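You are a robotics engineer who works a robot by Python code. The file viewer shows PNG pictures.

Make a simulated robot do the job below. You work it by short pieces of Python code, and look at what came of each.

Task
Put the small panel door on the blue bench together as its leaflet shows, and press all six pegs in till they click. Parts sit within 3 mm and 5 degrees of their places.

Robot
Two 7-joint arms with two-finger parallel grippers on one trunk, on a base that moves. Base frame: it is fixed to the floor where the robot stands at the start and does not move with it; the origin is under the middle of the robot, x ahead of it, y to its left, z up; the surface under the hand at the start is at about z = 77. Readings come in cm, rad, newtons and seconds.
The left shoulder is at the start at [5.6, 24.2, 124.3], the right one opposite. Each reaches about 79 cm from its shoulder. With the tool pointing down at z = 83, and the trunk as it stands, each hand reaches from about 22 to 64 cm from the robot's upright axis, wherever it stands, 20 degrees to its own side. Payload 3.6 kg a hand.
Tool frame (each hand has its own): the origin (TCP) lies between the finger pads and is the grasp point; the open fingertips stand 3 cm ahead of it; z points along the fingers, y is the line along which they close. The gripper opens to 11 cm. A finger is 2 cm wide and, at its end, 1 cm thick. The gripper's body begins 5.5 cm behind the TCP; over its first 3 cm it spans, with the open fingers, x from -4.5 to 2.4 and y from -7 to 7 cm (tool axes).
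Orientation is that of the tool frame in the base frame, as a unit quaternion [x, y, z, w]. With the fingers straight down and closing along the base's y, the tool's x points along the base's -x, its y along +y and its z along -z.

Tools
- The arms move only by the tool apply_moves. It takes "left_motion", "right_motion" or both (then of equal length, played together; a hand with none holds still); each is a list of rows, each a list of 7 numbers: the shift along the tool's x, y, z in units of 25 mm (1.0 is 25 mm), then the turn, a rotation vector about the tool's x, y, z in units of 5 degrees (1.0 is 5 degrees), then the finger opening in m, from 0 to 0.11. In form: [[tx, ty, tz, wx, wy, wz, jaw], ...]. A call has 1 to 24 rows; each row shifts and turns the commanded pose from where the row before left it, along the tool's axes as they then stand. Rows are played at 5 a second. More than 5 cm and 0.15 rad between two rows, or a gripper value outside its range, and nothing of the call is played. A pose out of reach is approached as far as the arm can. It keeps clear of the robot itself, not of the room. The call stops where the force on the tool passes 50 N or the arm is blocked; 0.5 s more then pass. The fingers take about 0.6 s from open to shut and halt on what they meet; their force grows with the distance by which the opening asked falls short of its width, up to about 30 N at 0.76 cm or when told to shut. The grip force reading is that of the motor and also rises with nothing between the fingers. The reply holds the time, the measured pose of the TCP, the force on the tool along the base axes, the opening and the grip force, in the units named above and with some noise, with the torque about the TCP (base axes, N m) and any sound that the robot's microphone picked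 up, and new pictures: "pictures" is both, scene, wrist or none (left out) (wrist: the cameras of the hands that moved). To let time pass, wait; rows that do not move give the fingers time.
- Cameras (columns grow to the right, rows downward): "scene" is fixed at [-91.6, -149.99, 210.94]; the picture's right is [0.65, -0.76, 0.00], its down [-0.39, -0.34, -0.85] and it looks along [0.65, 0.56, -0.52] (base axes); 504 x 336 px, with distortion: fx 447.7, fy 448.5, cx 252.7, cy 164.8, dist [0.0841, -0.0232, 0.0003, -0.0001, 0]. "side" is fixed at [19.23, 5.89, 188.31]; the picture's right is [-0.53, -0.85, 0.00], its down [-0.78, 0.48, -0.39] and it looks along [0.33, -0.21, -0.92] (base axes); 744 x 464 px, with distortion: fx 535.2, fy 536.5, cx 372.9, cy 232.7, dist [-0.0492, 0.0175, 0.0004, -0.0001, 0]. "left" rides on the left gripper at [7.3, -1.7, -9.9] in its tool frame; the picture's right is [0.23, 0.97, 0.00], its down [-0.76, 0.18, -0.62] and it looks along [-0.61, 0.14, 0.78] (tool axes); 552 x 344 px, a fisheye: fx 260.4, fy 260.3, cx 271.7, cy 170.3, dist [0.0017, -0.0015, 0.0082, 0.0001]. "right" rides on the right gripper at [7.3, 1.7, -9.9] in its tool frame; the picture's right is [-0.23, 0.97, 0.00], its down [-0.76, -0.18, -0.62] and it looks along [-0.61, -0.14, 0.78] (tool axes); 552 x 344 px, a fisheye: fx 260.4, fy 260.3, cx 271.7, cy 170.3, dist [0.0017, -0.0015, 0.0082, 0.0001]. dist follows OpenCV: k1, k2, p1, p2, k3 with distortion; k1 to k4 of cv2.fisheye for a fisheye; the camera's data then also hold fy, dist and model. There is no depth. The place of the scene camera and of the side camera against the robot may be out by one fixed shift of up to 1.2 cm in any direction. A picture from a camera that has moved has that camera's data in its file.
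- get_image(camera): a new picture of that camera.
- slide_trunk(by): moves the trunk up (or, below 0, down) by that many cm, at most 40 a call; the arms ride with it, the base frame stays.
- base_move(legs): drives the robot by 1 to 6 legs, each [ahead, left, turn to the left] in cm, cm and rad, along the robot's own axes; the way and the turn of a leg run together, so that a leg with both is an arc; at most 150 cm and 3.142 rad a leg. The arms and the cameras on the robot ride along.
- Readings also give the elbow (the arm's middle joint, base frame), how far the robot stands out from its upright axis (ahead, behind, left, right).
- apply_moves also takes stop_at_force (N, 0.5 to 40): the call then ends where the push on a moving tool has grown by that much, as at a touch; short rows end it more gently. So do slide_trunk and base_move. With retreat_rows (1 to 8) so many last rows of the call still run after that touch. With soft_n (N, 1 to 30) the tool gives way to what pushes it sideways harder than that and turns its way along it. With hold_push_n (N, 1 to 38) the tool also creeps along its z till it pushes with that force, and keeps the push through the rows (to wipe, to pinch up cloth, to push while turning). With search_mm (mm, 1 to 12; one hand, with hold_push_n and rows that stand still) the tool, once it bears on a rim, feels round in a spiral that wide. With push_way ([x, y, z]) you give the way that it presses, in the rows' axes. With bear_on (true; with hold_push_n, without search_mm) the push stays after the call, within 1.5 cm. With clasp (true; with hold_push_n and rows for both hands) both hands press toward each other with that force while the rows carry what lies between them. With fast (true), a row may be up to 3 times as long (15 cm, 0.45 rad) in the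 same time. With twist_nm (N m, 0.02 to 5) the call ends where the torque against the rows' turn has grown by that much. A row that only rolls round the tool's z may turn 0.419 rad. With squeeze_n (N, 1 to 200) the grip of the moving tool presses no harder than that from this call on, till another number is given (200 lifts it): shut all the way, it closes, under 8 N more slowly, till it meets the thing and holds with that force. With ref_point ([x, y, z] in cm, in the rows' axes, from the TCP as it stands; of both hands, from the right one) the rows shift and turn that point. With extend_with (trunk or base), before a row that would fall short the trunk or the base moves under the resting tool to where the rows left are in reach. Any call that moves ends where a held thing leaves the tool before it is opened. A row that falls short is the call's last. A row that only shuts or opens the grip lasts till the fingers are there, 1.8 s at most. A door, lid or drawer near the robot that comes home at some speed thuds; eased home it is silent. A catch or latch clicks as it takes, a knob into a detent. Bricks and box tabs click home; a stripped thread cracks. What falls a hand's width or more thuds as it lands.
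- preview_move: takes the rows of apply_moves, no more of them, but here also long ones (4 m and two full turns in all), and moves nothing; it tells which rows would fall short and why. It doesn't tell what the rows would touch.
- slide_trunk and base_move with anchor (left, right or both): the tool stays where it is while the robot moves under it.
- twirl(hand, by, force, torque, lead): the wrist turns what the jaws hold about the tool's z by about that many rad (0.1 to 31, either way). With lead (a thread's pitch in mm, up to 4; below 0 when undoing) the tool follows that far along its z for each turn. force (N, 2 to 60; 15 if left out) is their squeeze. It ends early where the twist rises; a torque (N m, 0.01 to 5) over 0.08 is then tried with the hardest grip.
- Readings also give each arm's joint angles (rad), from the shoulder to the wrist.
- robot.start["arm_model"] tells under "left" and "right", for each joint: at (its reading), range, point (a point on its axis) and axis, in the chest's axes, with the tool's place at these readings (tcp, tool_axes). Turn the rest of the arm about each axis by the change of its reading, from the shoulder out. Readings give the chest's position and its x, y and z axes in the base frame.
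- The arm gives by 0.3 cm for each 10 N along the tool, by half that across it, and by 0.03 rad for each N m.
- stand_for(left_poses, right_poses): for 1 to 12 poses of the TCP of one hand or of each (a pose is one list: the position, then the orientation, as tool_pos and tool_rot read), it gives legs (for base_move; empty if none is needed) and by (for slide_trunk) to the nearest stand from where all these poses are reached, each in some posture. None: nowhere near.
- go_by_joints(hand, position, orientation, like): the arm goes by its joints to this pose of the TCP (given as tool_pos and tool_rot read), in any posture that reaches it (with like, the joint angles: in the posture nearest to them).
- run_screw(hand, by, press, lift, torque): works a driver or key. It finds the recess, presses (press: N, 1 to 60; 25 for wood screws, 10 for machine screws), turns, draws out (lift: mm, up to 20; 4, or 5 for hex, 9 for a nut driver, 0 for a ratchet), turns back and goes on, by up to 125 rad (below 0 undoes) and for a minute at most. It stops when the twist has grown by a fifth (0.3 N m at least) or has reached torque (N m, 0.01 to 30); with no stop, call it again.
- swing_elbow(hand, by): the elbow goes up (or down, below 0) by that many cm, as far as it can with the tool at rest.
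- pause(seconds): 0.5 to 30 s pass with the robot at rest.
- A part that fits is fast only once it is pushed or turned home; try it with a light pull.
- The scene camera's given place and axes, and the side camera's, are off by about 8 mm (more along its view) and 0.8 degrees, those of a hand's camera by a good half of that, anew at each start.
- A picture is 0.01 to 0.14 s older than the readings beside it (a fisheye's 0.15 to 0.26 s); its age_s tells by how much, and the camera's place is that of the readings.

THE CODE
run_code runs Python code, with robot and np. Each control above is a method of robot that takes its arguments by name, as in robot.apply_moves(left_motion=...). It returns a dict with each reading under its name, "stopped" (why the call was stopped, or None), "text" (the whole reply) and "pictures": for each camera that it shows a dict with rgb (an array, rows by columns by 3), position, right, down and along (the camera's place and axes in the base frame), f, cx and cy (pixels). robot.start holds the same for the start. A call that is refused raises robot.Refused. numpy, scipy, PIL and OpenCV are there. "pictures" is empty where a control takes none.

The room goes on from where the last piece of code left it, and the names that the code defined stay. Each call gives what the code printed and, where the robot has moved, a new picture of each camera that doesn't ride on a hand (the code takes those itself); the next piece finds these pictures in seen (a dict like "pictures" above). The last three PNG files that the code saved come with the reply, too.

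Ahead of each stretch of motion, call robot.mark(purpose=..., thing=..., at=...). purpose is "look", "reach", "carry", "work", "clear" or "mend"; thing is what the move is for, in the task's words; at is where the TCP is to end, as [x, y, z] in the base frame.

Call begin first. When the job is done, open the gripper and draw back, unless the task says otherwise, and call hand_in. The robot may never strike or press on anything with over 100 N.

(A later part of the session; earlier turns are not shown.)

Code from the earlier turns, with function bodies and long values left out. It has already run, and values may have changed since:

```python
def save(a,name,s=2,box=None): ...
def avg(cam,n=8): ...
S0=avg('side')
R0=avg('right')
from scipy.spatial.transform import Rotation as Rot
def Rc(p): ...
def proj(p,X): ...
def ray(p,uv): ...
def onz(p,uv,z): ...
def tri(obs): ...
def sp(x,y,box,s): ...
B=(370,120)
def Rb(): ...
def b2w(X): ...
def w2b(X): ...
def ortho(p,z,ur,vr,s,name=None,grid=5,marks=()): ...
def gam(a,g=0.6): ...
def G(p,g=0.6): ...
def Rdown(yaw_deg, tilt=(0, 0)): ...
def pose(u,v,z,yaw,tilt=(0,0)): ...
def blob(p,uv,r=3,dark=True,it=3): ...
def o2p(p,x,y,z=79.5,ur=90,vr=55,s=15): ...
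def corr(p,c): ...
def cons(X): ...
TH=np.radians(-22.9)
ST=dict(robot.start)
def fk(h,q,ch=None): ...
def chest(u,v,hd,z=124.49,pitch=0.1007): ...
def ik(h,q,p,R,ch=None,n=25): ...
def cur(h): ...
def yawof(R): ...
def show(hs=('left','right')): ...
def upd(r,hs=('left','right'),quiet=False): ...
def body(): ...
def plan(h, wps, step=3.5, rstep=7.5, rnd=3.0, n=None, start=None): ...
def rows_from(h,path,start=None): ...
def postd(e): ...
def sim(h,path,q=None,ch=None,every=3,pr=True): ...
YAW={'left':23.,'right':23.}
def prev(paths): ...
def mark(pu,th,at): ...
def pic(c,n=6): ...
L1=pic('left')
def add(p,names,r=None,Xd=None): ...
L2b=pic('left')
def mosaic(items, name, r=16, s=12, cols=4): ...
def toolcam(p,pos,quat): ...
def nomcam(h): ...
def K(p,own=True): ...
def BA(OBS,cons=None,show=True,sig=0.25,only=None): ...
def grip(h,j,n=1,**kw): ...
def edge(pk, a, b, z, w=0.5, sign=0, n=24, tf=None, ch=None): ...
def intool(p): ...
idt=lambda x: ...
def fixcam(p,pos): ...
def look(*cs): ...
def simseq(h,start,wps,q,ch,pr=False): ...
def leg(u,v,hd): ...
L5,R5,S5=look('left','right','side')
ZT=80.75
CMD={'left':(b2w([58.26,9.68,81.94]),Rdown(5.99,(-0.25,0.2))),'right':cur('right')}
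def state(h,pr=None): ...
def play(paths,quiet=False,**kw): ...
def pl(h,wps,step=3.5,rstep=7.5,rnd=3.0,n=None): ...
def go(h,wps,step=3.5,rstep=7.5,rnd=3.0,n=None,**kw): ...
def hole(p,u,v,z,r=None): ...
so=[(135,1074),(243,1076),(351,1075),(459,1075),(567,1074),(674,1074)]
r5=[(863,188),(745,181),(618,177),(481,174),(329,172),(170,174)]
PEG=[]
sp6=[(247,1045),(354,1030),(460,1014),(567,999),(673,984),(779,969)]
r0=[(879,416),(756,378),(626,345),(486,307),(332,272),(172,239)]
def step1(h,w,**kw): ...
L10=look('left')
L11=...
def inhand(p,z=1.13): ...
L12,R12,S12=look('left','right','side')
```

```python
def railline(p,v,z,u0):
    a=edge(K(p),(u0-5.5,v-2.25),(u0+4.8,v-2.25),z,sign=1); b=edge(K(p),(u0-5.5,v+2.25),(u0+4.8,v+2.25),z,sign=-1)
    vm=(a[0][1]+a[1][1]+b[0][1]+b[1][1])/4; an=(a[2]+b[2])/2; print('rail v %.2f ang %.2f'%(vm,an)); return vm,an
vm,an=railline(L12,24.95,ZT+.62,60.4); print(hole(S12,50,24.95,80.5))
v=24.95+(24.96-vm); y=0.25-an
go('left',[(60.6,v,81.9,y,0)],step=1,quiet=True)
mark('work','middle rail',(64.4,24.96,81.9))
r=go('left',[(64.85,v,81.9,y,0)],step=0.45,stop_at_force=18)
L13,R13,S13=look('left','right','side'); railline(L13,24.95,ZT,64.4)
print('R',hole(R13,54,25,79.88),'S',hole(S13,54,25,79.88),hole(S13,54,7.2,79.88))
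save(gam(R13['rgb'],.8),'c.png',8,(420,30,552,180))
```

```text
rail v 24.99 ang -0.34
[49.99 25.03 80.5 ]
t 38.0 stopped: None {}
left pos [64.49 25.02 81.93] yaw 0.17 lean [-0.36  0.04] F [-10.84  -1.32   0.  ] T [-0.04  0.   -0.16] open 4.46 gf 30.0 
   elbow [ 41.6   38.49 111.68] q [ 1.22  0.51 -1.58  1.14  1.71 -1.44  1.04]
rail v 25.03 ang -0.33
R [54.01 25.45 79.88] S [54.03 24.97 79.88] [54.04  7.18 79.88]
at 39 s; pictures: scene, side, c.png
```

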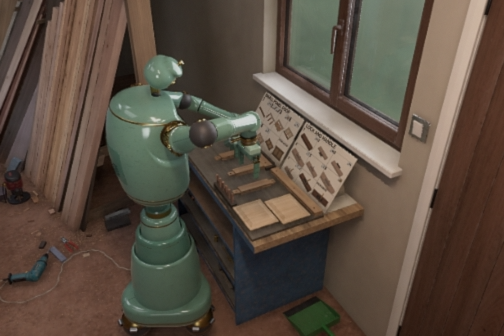

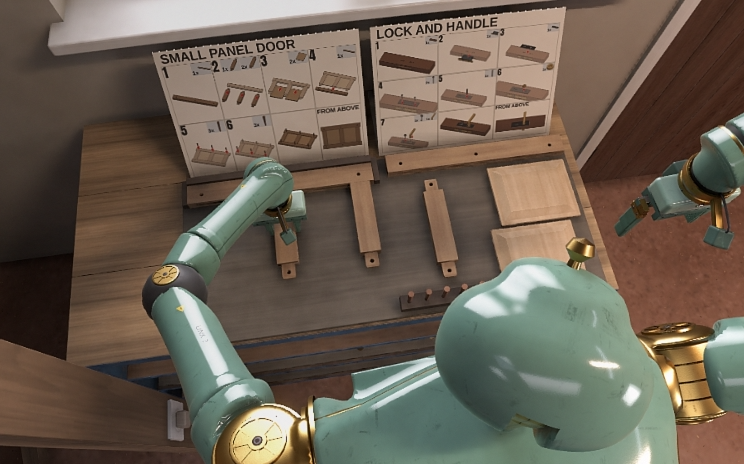

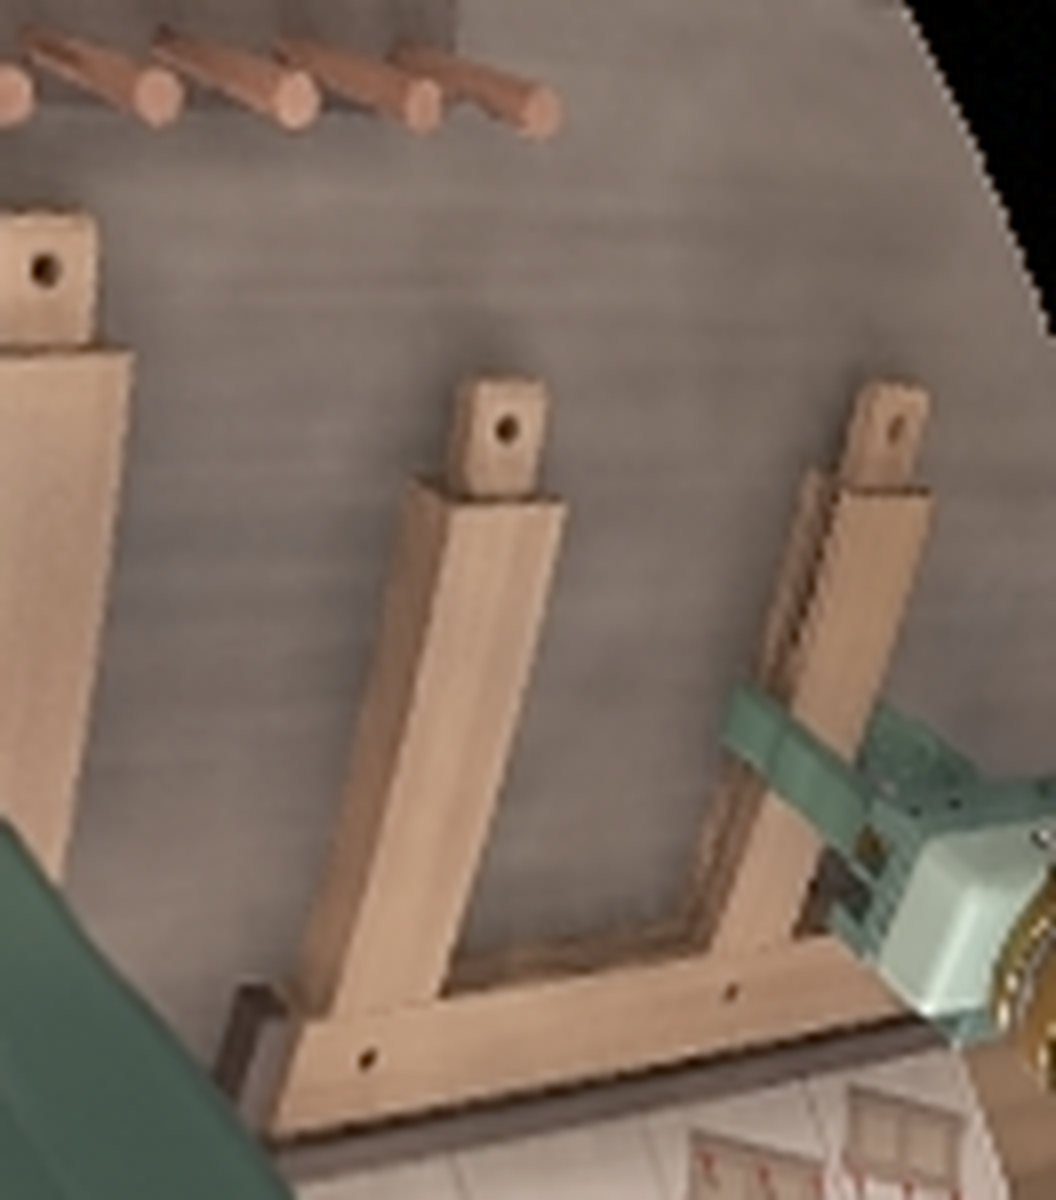

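```python
mark('clear','middle rail',(64.4,25,86))
s=state('left'); play({'left':np.array([[64.5,s[1],81.9,s[3],0,0,0],[64.5,s[1]+.05,81.9,s[3],0.064,0,0]])},quiet=True)
pa=pl('left',[(64.3,25,86,0.2,0.064),(59.89,-8.8,86.2,0.3,0.064),(59.89,-8.8,81.9,0.3,0.064)],step=3.8,rnd=1.8)
print(robot.preview_move(left_motion=rows_from('left',pa,CMD['left']))['text'])
mark('reach','rail',(59.89,-8.8,81.9))
play({'left':pa})
L14=look('left'); body()
print(railline(L14,-8.8,ZT,59.9))
if abs(ST['left_contact_force'][2])<4 and np.linalg.norm(w2b(ST['left_tool_pos'])-[59.89,-8.8,81.9])<0.3:
    grip('left',0.0)
    L15,S15=look('left','side'); show(['left']); inhand(L15)
    save(gam(L15['rgb'],.8),'a.png',2)
    pa=pl('left',[(59.9,-8.8,85.7,0.3,0),(60.3,42.72,85.7,0.4,0),(60.4,42.72,82.5,0.4,0)],step=3.5,rnd=1.8); sim('left',pa)
```

```text
every row is in reach
t 42.7 stopped: None {}
left pos [59.78 -8.76 81.74] yaw 0.17 lean [0.11 0.02] F [-0.51 -0.33  1.  ] T [-0.02 -0.01 -0.03] open 6.37 gf 0.0 
   elbow [ 41.62  11.8  110.89] q [ 1.18 -0.38 -1.65  0.56  1.66 -1.48  1.38]
base [12.07 -0.38] hd 3.4 chest [ 15.81   0.09 124.47] pitch 0.101 [52.4, 31.1, 31.1, 58.9] [-35.9, 40.4]
rail v -8.71 ang -0.06
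(np.float64(-8.712810950397508), -0.06)
t 44.1 stopped: None {'left_mean force': [-0.13, 0.25, 0.78], 'right_mean force': [-0.03, -0.3, 0.07]}
left pos [59.83 -8.77 81.75] yaw 0.17 lean [0.11 0.02] F [-0.32 -0.02  1.8 ] T [ 0.01 -0.06  0.  ] open 4.47 gf 30.2 
   elbow [ 41.95  11.52 110.91] q [ 1.18 -0.38 -1.65  0.55  1.66 -1.48  1.38]
left pos [59.83 -8.77 81.75] yaw 0.17 lean [0.11 0.02] F [0.23 0.75 1.2 ] T [ 0.    0.14 -0.03] open 4.47 gf 30.1 
   elbow [ 41.95  11.52 110.91] q [ 1.18 -0.38 -1.65  0.55  1.66 -1.48  1.38]
width front 4.528 rear 4.505  -> sunk front -0.02 rear 0.04 ; mid y front -0.03 rear 0.07
2 [59.92 -5.72 85.7   0.31] q [ 1.26 -0.18 -1.63  0.91  1.72 -1.6   1.56] err 0.00 elbow [ 44.44  17.57 112.19] post 40
5 [60.    4.61 85.7   0.33] q [ 1.28  0.16 -1.64  1.27  1.71 -1.6   1.58] err 0.00 elbow [ 45.01  28.2  112.23] post 30
8 [60.08 14.94 85.7   0.35] q [ 1.28  0.44 -1.62  1.45  1.7  -1.57  1.47] err 0.00 elbow [ 42.8   36.67 112.87] post 21
11 [60.16 25.27 85.7   0.37] q [ 1.26  0.68 -1.58  1.49  1.71 -1.52  1.26] err 0.00 elbow [ 39.2   43.04 113.79] post 14
14 [60.24 35.59 85.7   0.39] q [ 1.23  0.85 -1.53  1.42  1.75 -1.47  0.97] err 0.00 elbow [ 35.66  47.11 114.74] post 9
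17 [60.37 42.72 83.36  0.4 ] q [ 1.17  0.89 -1.49  1.22  1.77 -1.39  0.7 ] err 0.00 elbow [ 34.38  47.83 114.03] post 9
18 [60.4  42.72 82.5   0.4 ] q [ 1.16  0.87 -1.49  1.2   1.76 -1.37  0.69] err 0.00 elbow [ 34.54  47.51 113.6 ] post 9
at 45 s; pictures: scene, side, a.png
```

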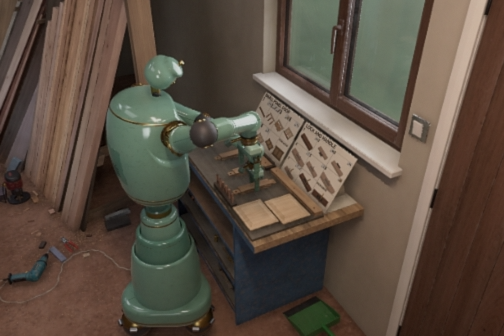

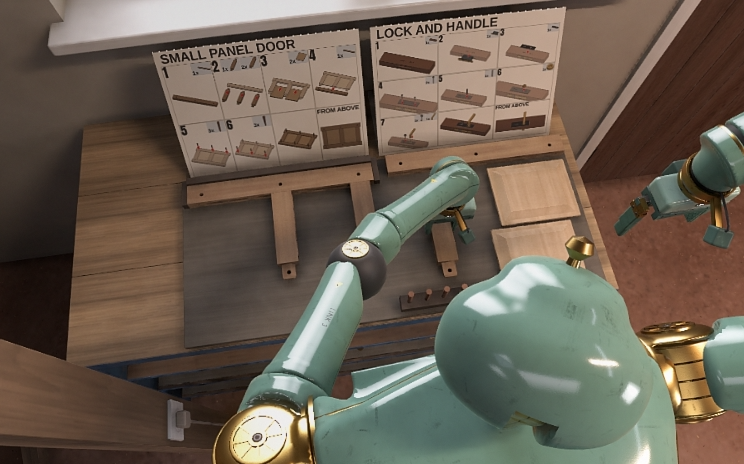

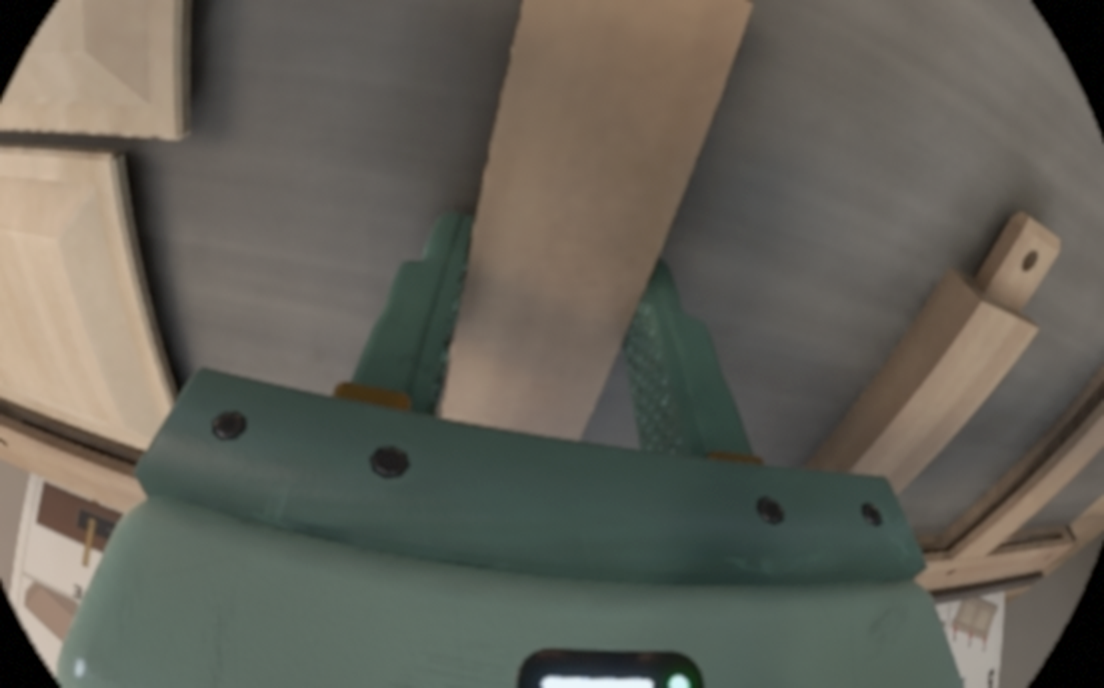

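```python
mark('carry','rail',(60.6,42.72,81.8))
go('left',[(59.9,-8.8,85.7,0.3,0),(60.5,42.72,85.7,0.5,0),(60.5,42.72,82.3,0.5,0)],step=4.3,rnd=2)
L16,S16=look('left','side'); show(['left']); inhand(L16)
vm,an=railline(L16,42.72,ZT+ST['left_tool_pos'][2]-81.75,60.5)
save(gam(L16['rgb'],.8),'a.png',2)
```

```text
t 48.3 stopped: None {}
left pos [60.48 42.8  82.14] yaw 0.64 lean [0.2  0.16] F [-0.81  0.63 -1.5 ] T [-0.02 -0.01  0.01] open 4.47 gf 30.6 
   elbow [ 34.58  47.61 113.93] q [ 1.18  0.88 -1.54  1.2   1.76 -1.33  0.69]
left pos [60.47 42.78 82.13] yaw 0.75 lean [0.18 0.27] F [-0.29 -0.34 -0.3 ] T [-0.02 -0.01  0.  ] open 4.47 gf 29.7 
   elbow [ 34.58  47.61 113.93] q [ 1.18  0.88 -1.54  1.2   1.76 -1.33  0.69]
width front 4.534 rear 4.517  -> sunk front -0.03 rear 0.01 ; mid y front -0.04 rear 0.07
rail v 42.78 ang 0.14
at 49 s; pictures: scene, side, a.png
```

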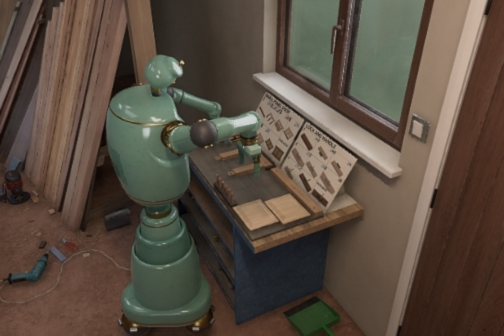

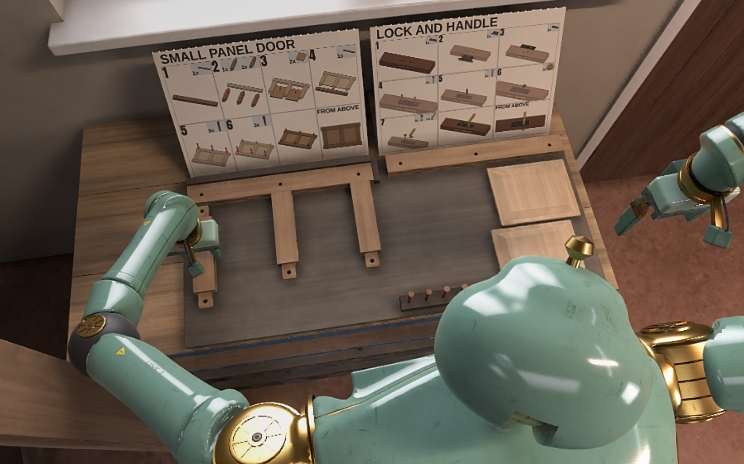

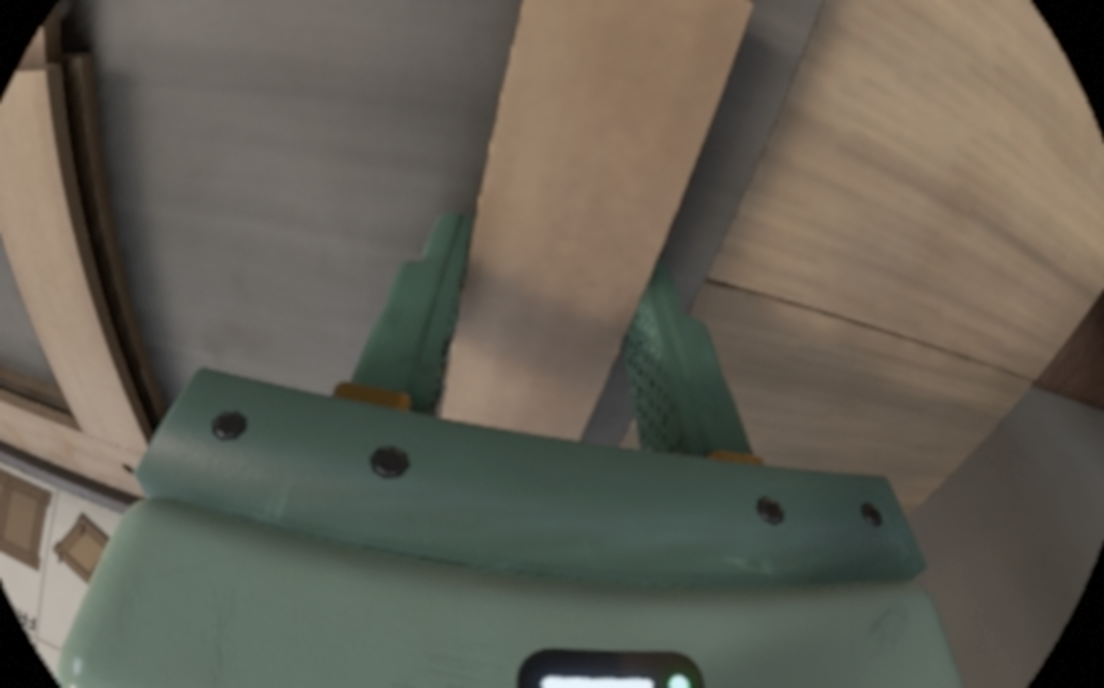

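```python
a=hole(S16,50.1,42.75,80.26); b=hole(S16,70.95,42.75,80.26); c=hole(S16,74.8,42.72,80.64); print(a,b,c)
v=42.72+(c[1]-(a[1]+b[1])/2); y=0.5-0.14; print(v)
assert abs(v-42.7)<0.2
go('left',[(60.6,v,81.94,y,0)],step=1,quiet=True)
mark('work','rail',(64.4,42.72,81.8))
r=go('left',[(64.85,v,81.94,y,0)],step=0.45,stop_at_force=18)
L17,R17,S17=look('left','right','side'); railline(L17,42.72,ZT,64.4)
print('S',hole(S17,54,42.7,79.88),hole(S17,54,25,79.88),hole(S17,54,7.2,79.88))
save(gam(S17['rgb'],.8),'a.png',6,(160,140,400,340))
ortho(G(K(L15),.7),79.95,(50,76),(-36,-14),36,'b.png',grid=1)
save(gam(L15['rgb'],.7),'c.png',6,(0,0,150,240))
```

```text
[50.1  42.66 80.26] [70.93 42.84 80.26] [74.85 42.78 80.64]
42.74657719150873
t 52.3 stopped: None {}
left pos [64.4  42.83 82.03] yaw 0.06 lean [-0.14  0.09] F [-13.31  -1.39  -0.3 ] T [-0.02  0.04 -0.02] open 4.47 gf 29.9 
   elbow [ 38.27  43.7  112.61] q [ 1.19  0.71 -1.49  0.9   1.82 -1.38  0.54]
rail v 42.88 ang -0.45
S [54.09 42.79 79.88] [54.04 24.97 79.88] [54.04  7.18 79.88]
at 53 s; pictures: scene, side, a.png, b.png, c.png
```

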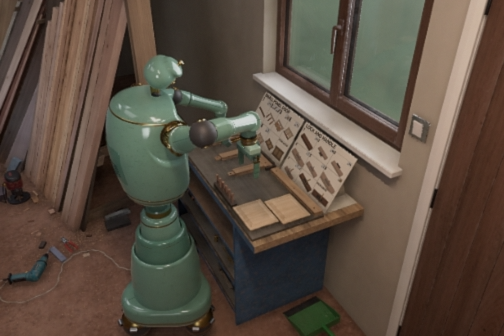

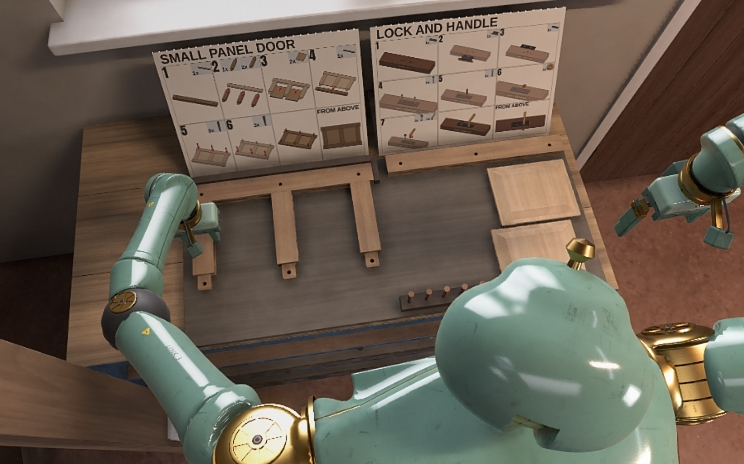

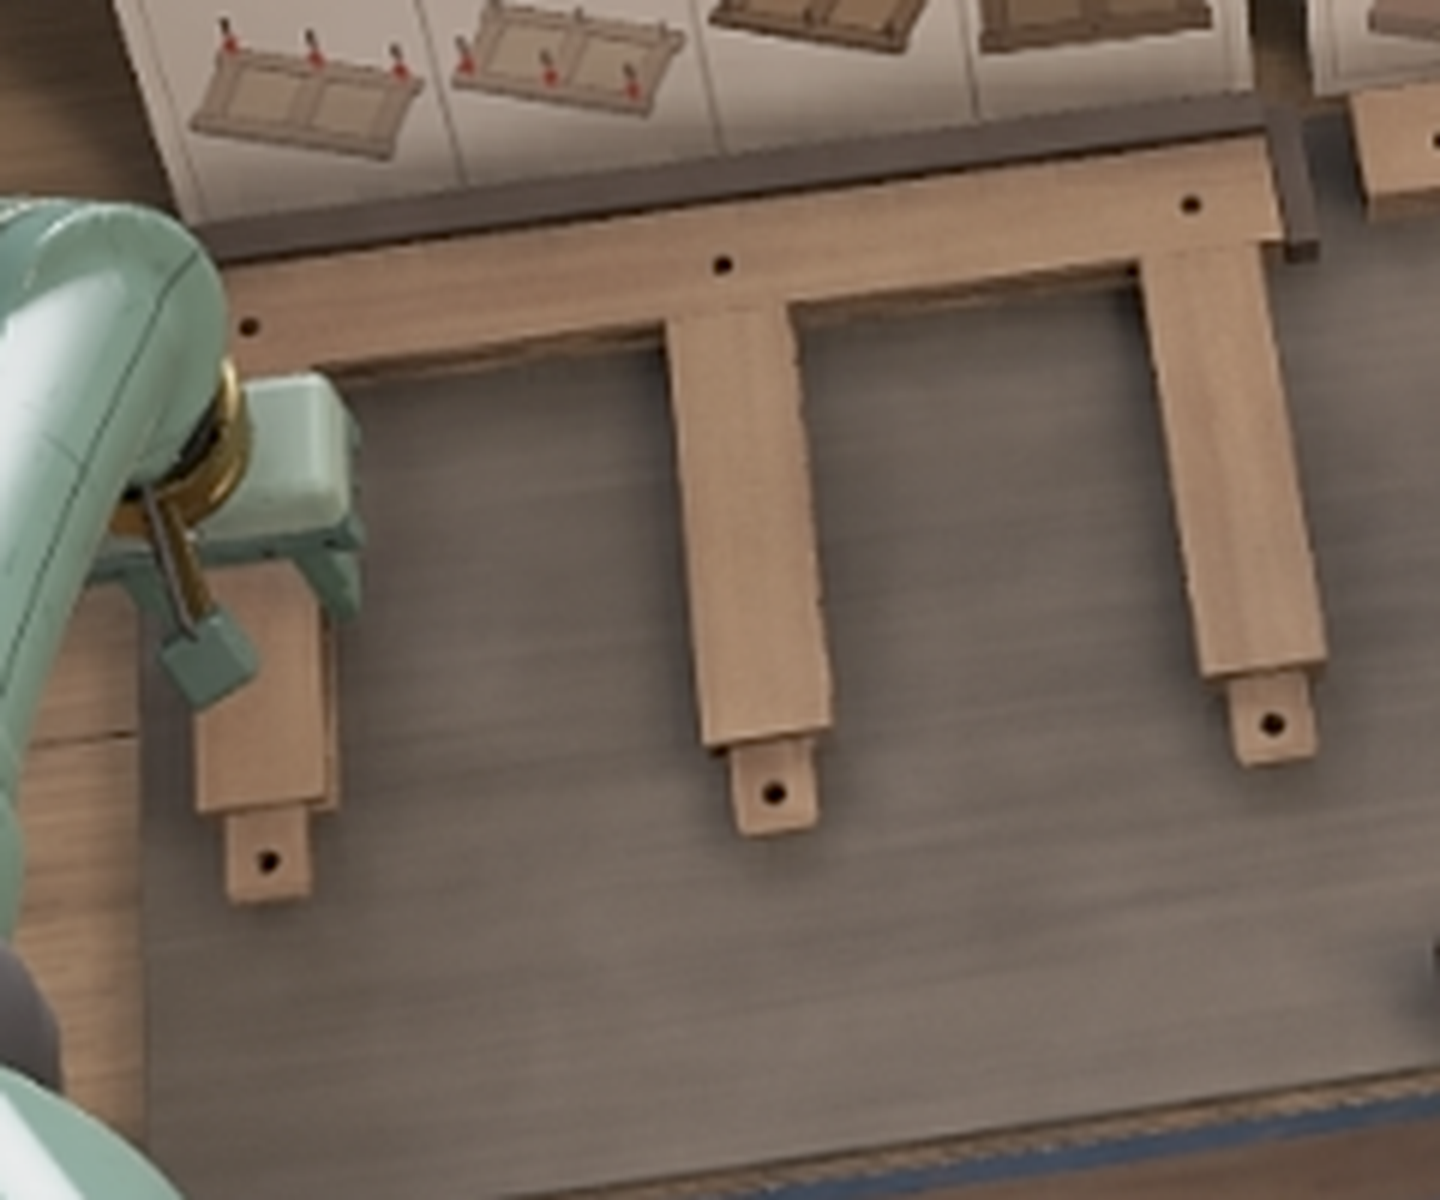

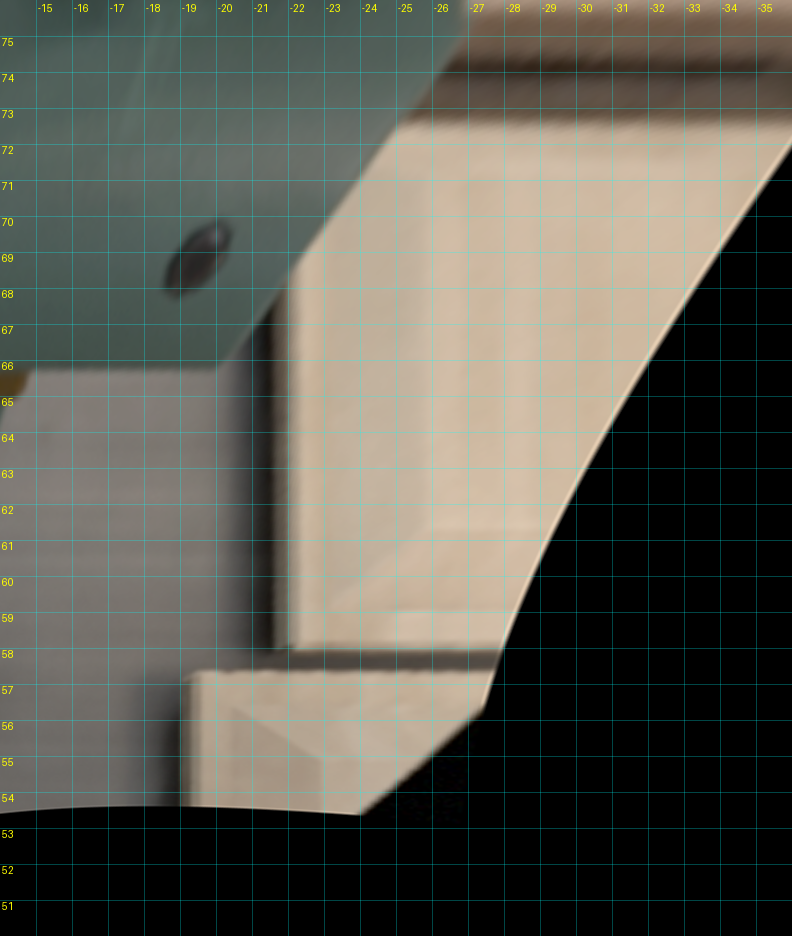

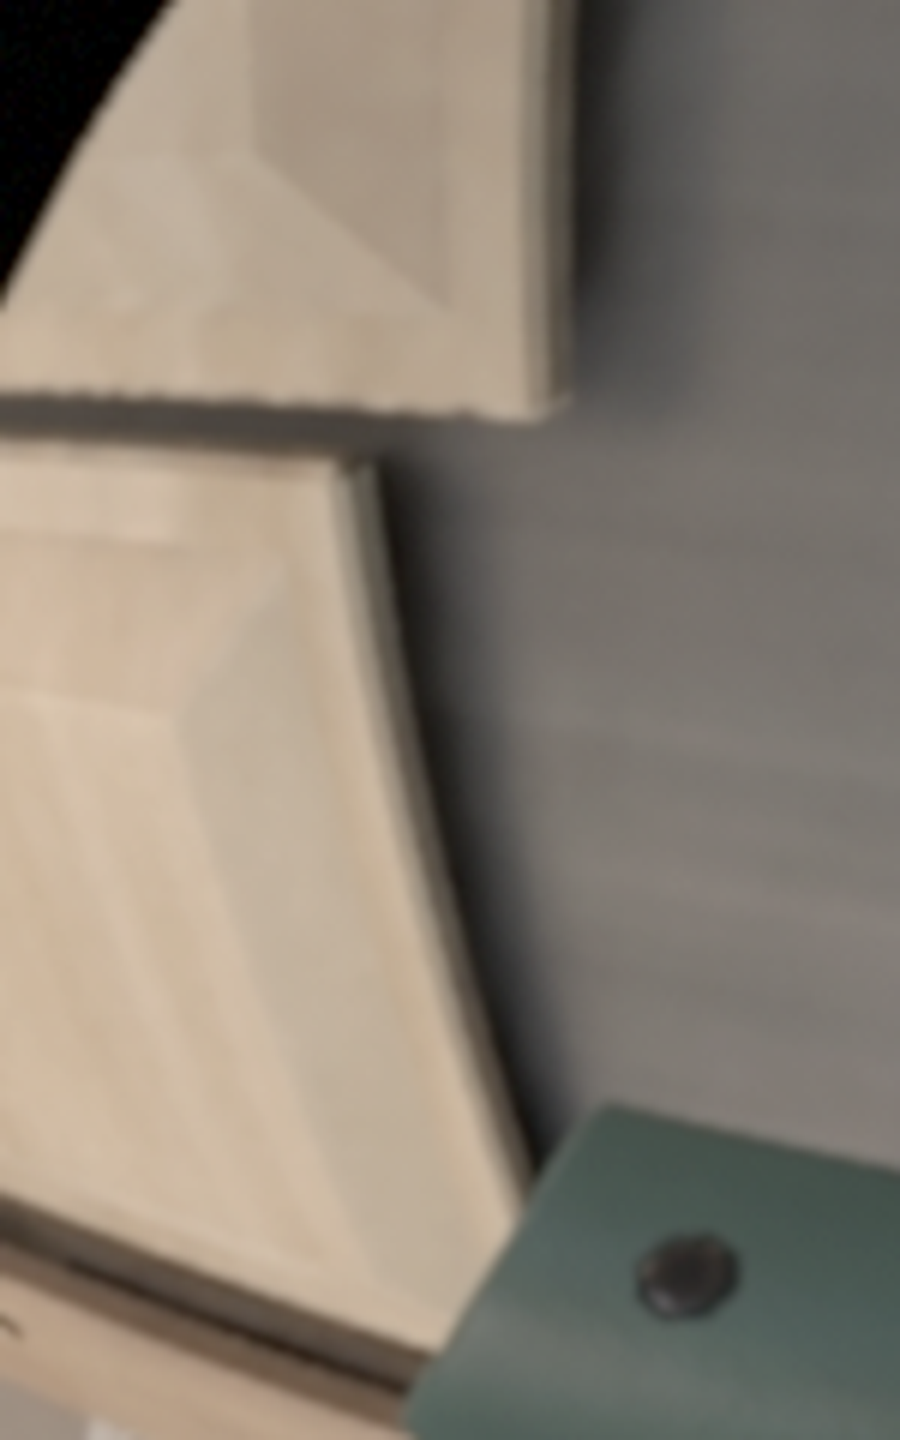

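```python
def panel_meas(p,uc,vc,z=79.97):
    k=K(p); a=edge(k,(uc-6,vc+9.2),(uc+6,vc+9.2),z,sign=-1); b=edge(k,(uc-6,vc-9.2),(uc+6,vc-9.2),z,sign=1)
    c=edge(k,(uc-7.35,vc-5),(uc-7.35,vc+6),z,sign=-1,w=.35); d=edge(k,(uc+7.35,vc-5),(uc+7.35,vc+6),z,sign=1,w=.35)
    m=lambda e,i:(e[0][i]+e[1][i])/2
    print('v %.2f %.2f (L %.2f c %.2f) u %.2f %.2f (W %.2f c %.2f)'%(m(a,1),m(b,1),m(a,1)-m(b,1),(m(a,1)+m(b,1))/2,m(c,0),m(d,0),m(d,0)-m(c,0),(m(c,0)+m(d,0))/2),a[2],b[2],c[2],d[2])
for p in (R0,R5,R17): panel_meas(p,50.0,-28.8); panel_meas(p,65.3,-31.4)
AL=5.
def hands(u,v,z,psi,d,jaw=0.055):
    c,s=np.cos(np.radians(psi)),np.sin(np.radians(psi))
    return {'left':[u-s*d,v+c*d,z,-90+psi,jaw,-AL*c,-AL*s],'right':[u+s*d,v-c*d,z,-270+psi,jaw,AL*c,AL*s]}
def ride(w,b0,b1):
    R=Rot.from_euler('z',np.radians(b1[2]-b0[2])); p=R.apply([w[0]-b0[0],w[1]-b0[1],0]); w=list(w)
    out=[p[0]+b1[0],p[1]+b1[1],w[2]+b1[3]-b0[3],w[3]+b1[2]-b0[2]]
    if len(w)>4: out+=[w[4]]+list(R.apply([w[5],w[6],0])[:2])
    return out
def simp(h,s,wps,q,b,tag=''):
    pa=plan(h,wps,start=list(s)); em=0; pm=99; ch=chest(*b)
    for x in pa:
        q,e,el=ik(h,q,b2w(x[:3]),Rdown(x[3],x[5:7]),ch); em=max(em,e); pm=min(pm,postd(el))
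    print(tag,h,np.array(pa[-1][:4]),'q',q,'err %.2f'%em,'el',el,'post %.0f'%pm); return q
def sweep(q,b0,b1):
    return min(postd(w2b(fk('left',q,chest(*(np.array(b0)+t*(np.array(b1)-b0))))[2][3])) for t in np.linspace(0,1,20))
B0=(12.07,-0.38,3.4,124.5); B1=(11,-1,-33,112.5); B2=(10,-1,42,112.5); B3=(16,-12,-20,112.5); B4=(7,-7,35,112.5)
Q={h:np.array(ST[h+'_joint angles']) for h in ('left','right')}
P1=(50.0,-28.8); P2=(65.3,-31.4)
for h in Q: Q[h]=simp(h,ride(state(h),B0,B1),[hands(*P1,88,0,11)[h],hands(*P1,82,0,10.4)[h],hands(57,-28.8,85.5,0,10.4)[h]],Q[h],B1,'P1')
print('sweep',sweep(Q['left'],B1,B2)); c=ride([57,-28.8,85.5,0],B1,B2); print(c)
for h in Q:
    Q[h]=simp(h,hands(*c,10.4)[h],[hands(43,33.9,82,90,10.4)[h]],Q[h],B2,'bayL')
    Q[h]=simp(h,hands(43,33.9,82,90,10.4)[h],[hands(49,33.9,82,90,10.4)[h]],Q[h],B2,'bayL in')
Q['left']=simp('left',hands(49,33.9,82,90,10.4)['left'],[hands(64.5,33.9,82,90,10.4)['left']],Q['left'],B2,'push')
for h,u in (('left',64.5),('right',49)): Q[h]=simp(h,ride(hands(u,33.9,82,90,10.4)[h],B2,B3),[hands(*P2,82,0,10.4)[h]],Q[h],B3,'P2')
c=ride([*P2,82,0],B3,B4); print(c,'sweep',sweep(Q['left'],B3,B4))
for h in Q:
    Q[h]=simp(h,hands(*c,10.4)[h],[hands(43,16.1,82,90,10.4)[h]],Q[h],B4,'bayR')
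    Q[h]=simp(h,hands(43,16.1,82,90,10.4)[h],[hands(49,16.1,82,90,10.4)[h]],Q[h],B4,'bayR in')
Q['left']=simp('left',hands(49,16.1,82,90,10.4)['left'],[hands(64.5,16.1,82,90,10.4)['left']],Q['left'],B4,'push')
```

```text
v -19.65 -37.90 (L 18.24 c -28.77) u 42.66 57.26 (W 14.60 c 49.96) 0.1 0.11 89.95 89.66
v -22.40 -40.59 (L 18.19 c -31.49) u 57.88 72.52 (W 14.64 c 65.20) 0.06 0.58 90.53 90.22
v -19.69 -37.95 (L 18.27 c -28.82) u 42.65 57.25 (W 14.61 c 49.95) -0.26 -0.08 89.87 90.07
v -22.41 -40.70 (L 18.29 c -31.56) u 57.85 72.50 (W 14.65 c 65.17) 0.27 -0.15 90.17 90.0
v -19.55 -37.85 (L 18.30 c -28.70) u 42.66 57.28 (W 14.61 c 49.97) -0.13 0.03 90.06 90.17
v -22.27 -40.61 (L 18.33 c -31.44) u 57.86 72.55 (W 14.69 c 65.21) 0.25 -0.12 90.47 90.02
P1 left [ 57.  -18.4  85.5 -90. ] q [ 1.46  0.52 -1.54  1.7   1.89 -1.73  0.71] err 0.01 el [ 59.3   12.05 106.39] post 42
P1 right [  57.   -39.2   85.5 -270. ] q [-1.15  2.57  1.03  1.17 -1.47  1.31  1.43] err 24.70 el [ 16.68 -51.26 119.55] post 99
sweep 9.270185424398754
[np.float64(48.75841404555205), np.float64(36.237418555447064), 85.5, 75]
bayL left [32.6 33.9 82.   0. ] q [ 1.4   0.61 -1.64  2.    1.72 -1.67  1.2 ] err 0.00 el [  7.05  49.74 104.94] post 16
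bayL in left [38.6 33.9 82.   0. ] q [ 1.41  0.45 -1.61  1.76  1.77 -1.67  1.11] err 0.00 el [ 11.8   47.74 104.71] post 15
bayL right [  53.4   33.9   82.  -180. ] q [-1.15  2.57  1.01  1.32 -1.51  1.21  1.38] err 26.97 el [ 60.03  -8.53 119.5 ] post 70
bayL in right [  59.4   33.9   82.  -180. ] q [-1.15  2.57  0.97  1.13 -1.42  1.25  1.16] err 27.81 el [ 60.07  -8.58 119.39] post 70
push left [54.1 33.9 82.   0. ] q [ 1.42 -0.09 -1.51  0.83  1.81 -1.65  0.69] err 0.01 el [ 23.87  36.56 104.77] post 14
P2 left [ 65.3 -21.   82.  -90. ] q [ 1.37  0.43 -1.5   1.55  1.82 -1.7   0.41] err 0.01 el [ 59.59   8.91 103.65] post 54
P2 right [  65.3  -41.8   82.  -270. ] q [-1.15  2.57  0.92  1.3  -1.44  1.15  1.71] err 27.29 el [ 32.79 -59.83 119.28] post 99
[np.float64(51.168867971313006), np.float64(22.256812918237003), 82.0, 55] sweep 17.662640422585408
bayR left [32.6 16.1 82.   0. ] q [ 1.42  0.41 -1.72  2.09  1.7  -1.73  1.65] err 0.00 el [ 15.69  40.43 104.57] post 18
bayR in left [38.6 16.1 82.   0. ] q [ 1.42  0.29 -1.67  1.85  1.74 -1.71  1.5 ] err 0.01 el [ 18.44  38.09 104.44] post 18
bayR right [  53.4   16.1   82.  -180. ] q [-1.15  2.57  0.97  1.48 -1.55  1.18  1.31] err 19.42 el [ 55.77 -20.62 119.4 ] post 80
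bayR in right [  59.4   16.1   82.  -180. ] q [-1.15  2.57  0.93  1.28 -1.45  1.22  1.08] err 20.31 el [ 55.8  -20.67 119.3 ] post 80
push left [54.1 16.1 82.   0. ] q [ 1.4  -0.14 -1.54  0.96  1.78 -1.68  1.  ] err 0.00 el [ 25.88  27.07 104.37] post 19
at 53 s; pictures: none, as the robot has not moved
```

```python
P1=(49.96,-28.77); P2=(65.2,-31.5); D=10.35
def bnow():
    x,y,hd=ST['robot x, y, heading']; return tuple(w2b([x,y,0])[:2])+(np.degrees(hd-TH),ST['chest position'][2])
def moved(b0,r):
    b1=bnow()
    for h in CMD:
        w=ride(state(h),b0,b1); YAW[h]=w[3]; CMD[h]=cur(h) if r['stopped'] else (b2w(w[:3]),Rdown(w[3],w[5:7]))
        print(h,'cmd-meas',w2b(CMD[h][0]-cur(h)[0]),np.degrees((CMD[h][1]*cur(h)[1].inv()).as_rotvec()))
    body(); return r
def drive(u,v,hd,**kw): b0=bnow(); return moved(b0,upd(robot.base_move(legs=[leg(u,v,hd)],**kw)))
def trunk(by): b0=bnow(); return moved(b0,upd(robot.slide_trunk(by=by)))
mark('clear','rail',(64.4,42.8,86))
s=state('left'); play({'left':np.array([[64.45,s[1],81.94,s[3],0,0,0],[64.45,s[1]+.05,81.94,s[3],0.06,0,0]])},quiet=True)
H=hands(*P1,89,0,D+.6,0.05); w=ride(H['left'],B1,B0); print(w)
mark('reach','panel',hands(*P1,82,0,D)['left'])
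go('left',[(64.3,42.8,86.5,0,0.06),w],step=4,rnd=2)
drive(*B1[:3])
H=hands(*P1,101,0,D+.6,0.05)['right']; q0=np.array(ST['right_joint angles'])
qr,e,el=ik('right',[1.55,0.5,-1.55,1.2,-1.3,1.8,1.2],b2w(H[:3]),Rdown(H[3],H[5:7]),n=60); print(qr,e,el)
for t in np.linspace(0,1,9):
    T,R,pts,_=fk('right',q0+t*(qr-q0)); print(w2b(T),w2b(R.apply([0,0,1])),w2b(pts[3]))
```

```text
[np.float64(53.409968017660674), np.float64(9.201286150553734), 101.0, -53.599999999999994, 0.05, np.float64(-4.024468986779571), np.float64(-2.967094433018507)]
t 56.4 stopped: None {}
left pos [ 53.36   9.21 100.89] yaw -53.62 lean [ 3.1  -3.82] F [-0.83  0.41  0.8 ] T [ 0.01 -0.01 -0.01] open 5.05 gf 0.1 
   elbow [ 44.39  38.45 121.22] q [ 1.56  0.5  -1.59  1.94  1.96 -1.77  1.01]
t 58.8 stopped: None {}
left pos [ 49.61 -17.83 100.86] yaw -90.56 lean [ 0.21 -4.83] F [ 0.79 -0.32  0.4 ] T [-0.04 -0.03  0.02] open 5.05 gf 0.1 
   elbow [ 60.03  10.85 121.03] q [ 1.56  0.5  -1.58  1.94  1.96 -1.77  1.  ]
right pos [ 13.73 -48.1  113.66] yaw -33.56 lean [0. 0.] F [ 0.61  1.13 -0.2 ] T [-0.01 -0.04 -0.02] open 10.99 gf 0.0 
   elbow [-13.65 -44.96 140.35] q [ 0.4   2.13 -0.25  2.38 -1.55  1.49 -3.  ]
left cmd-meas [ 0.74 -0.05  0.21] [-0.05  0.3   0.15]
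right cmd-meas [ 0.78 -0.07  0.02] [0.08 0.08 0.09]
base [11.5  -0.81] hd -33.4 chest [ 14.28  -2.85 124.5 ] pitch 0.101 [47.3, 32.1, 42.2, 58.8] [-35.8, 40.5]
[ 1.74  0.38 -1.84  1.34 -1.83  1.58  1.43] 0.00020814002131312625 [ 22.44 -48.18 125.78]
[ 13.78 -48.18 113.76] [-0. -0. -1.] [-13.96 -45.22 140.47]
[ 15.77 -50.59 111.47] [ 0.16  0.13 -0.98] [-15.5  -47.82 133.84]
[ 19.11 -51.7  108.31] [ 0.27  0.26 -0.93] [-14.23 -50.32 127.44]
[ 23.93 -51.22 105.05] [ 0.31  0.37 -0.87] [-10.39 -52.49 122.19]
[ 29.7  -49.23 102.34] [ 0.29  0.46 -0.84] [ -4.56 -54.04 118.79]
[ 35.62 -46.21 100.52] [ 0.22  0.49 -0.84] [  2.48 -54.63 117.6 ]
[ 41.02 -43.    99.59] [ 0.13  0.45 -0.88] [  9.84 -53.96 118.63]
[ 45.72 -40.61  99.61] [ 0.04  0.31 -0.95] [ 16.71 -51.83 121.56]
[ 49.96 -39.72 101.  ] [ 0.    0.09 -1.  ] [ 22.44 -48.18 125.78]
at 59 s; pictures: scene, side
```

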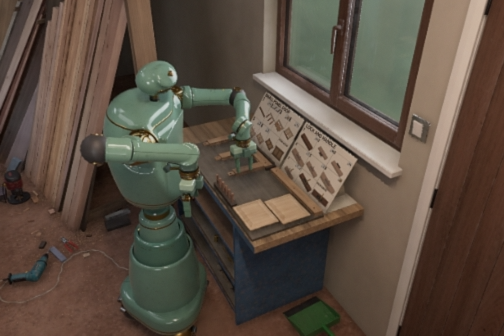

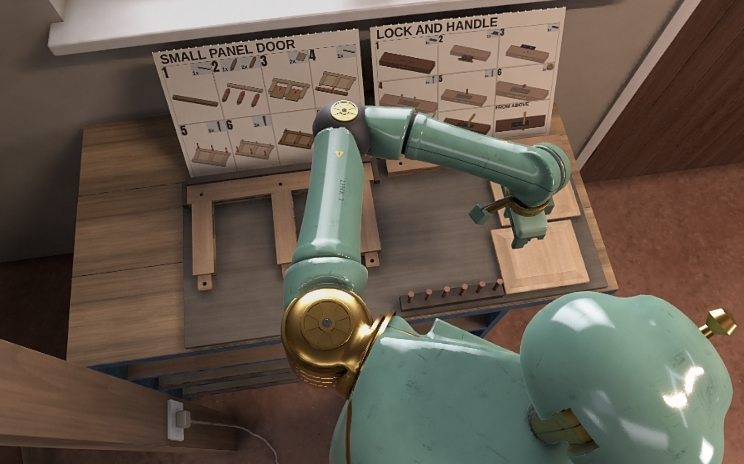

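```python
def bnow():
    ax=np.array(ST['chest axes'][1]); hd=np.arctan2(-ax[0],ax[1]); c=np.array(ST['chest position'])
    return tuple(w2b(c-3.6*np.array([np.cos(hd),np.sin(hd),0]))[:2])+(np.degrees(hd-TH),c[2])
CMD['left']=cur('left')
mark('reach','panel',hands(*P1,82,0,D)['right'])
r=upd(robot.go_by_joints(hand='right',position=[float(x) for x in b2w(H[:3])],orientation=[float(x) for x in Rdown(H[3],H[5:7]).as_quat()],like=[float(x) for x in qr]))
YAW['right']=-270; CMD['right']=(b2w(H[:3]),Rdown(H[3],H[5:7]))
if not r['stopped']:
    trunk(-12)
    L18,R18,S18=look('left','right','side')
    save(gam(L18['rgb'],.8),'a.png',2); save(gam(R18['rgb'],.8),'b.png',2)
```

```text
t 64.2 stopped: None {}
left pos [ 49.65 -17.83 100.83] yaw -90.46 lean [ 0.15 -4.92] F [ 0.39 -0.16 -0.2 ] T [-0.04 -0.04  0.01] open 5.05 gf 0.1 
   elbow [ 60.03  10.85 121.03] q [ 1.56  0.5  -1.58  1.94  1.96 -1.77  1.  ]
right pos [ 49.86 -39.69 100.9 ] yaw 90.38 lean [-0.03  4.95] F [ 0.22 -0.01  0.5 ] T [-0.01 -0.02  0.  ] open 10.99 gf 0.1 
   elbow [ 22.32 -48.03 125.55] q [ 1.74  0.39 -1.82  1.34 -1.85  1.59  1.42]
t 66.2 stopped: None {}
left pos [ 49.61 -17.95  88.91] yaw -90.48 lean [ 0.5  -5.02] F [ 0.2  0.3 -0.1] T [-0.04  0.02  0.  ] open 5.05 gf 0.1 
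   elbow [ 63.14   8.93 113.02] q [ 1.85  0.5  -1.78  2.09  1.94 -1.57  1.07]
right pos [ 49.98 -39.67  89.11] yaw 90.28 lean [0.07 4.89] F [ 0.11  0.26 -0.7 ] T [-0.02  0.04  0.  ] open 10.99 gf 0.0 
   elbow [ 23.27 -52.09 112.09] q [ 1.8   0.48 -1.73  1.56 -1.97  1.66  1.54]
left cmd-meas [ 3.11 -1.83 -0.22] [ 0.28  0.19 -0.11]
right cmd-meas [ 3.09 -2.01 -0.28] [ 0.13  0.05 -0.28]
base [11.5  -0.81] hd -33.4 chest [ 17.43  -4.83 112.36] pitch 0.210 [60.6, 32.1, 43.0, 43.0] [-23.8, 52.5]
at 67 s; pictures: scene, side, a.png, b.png
```

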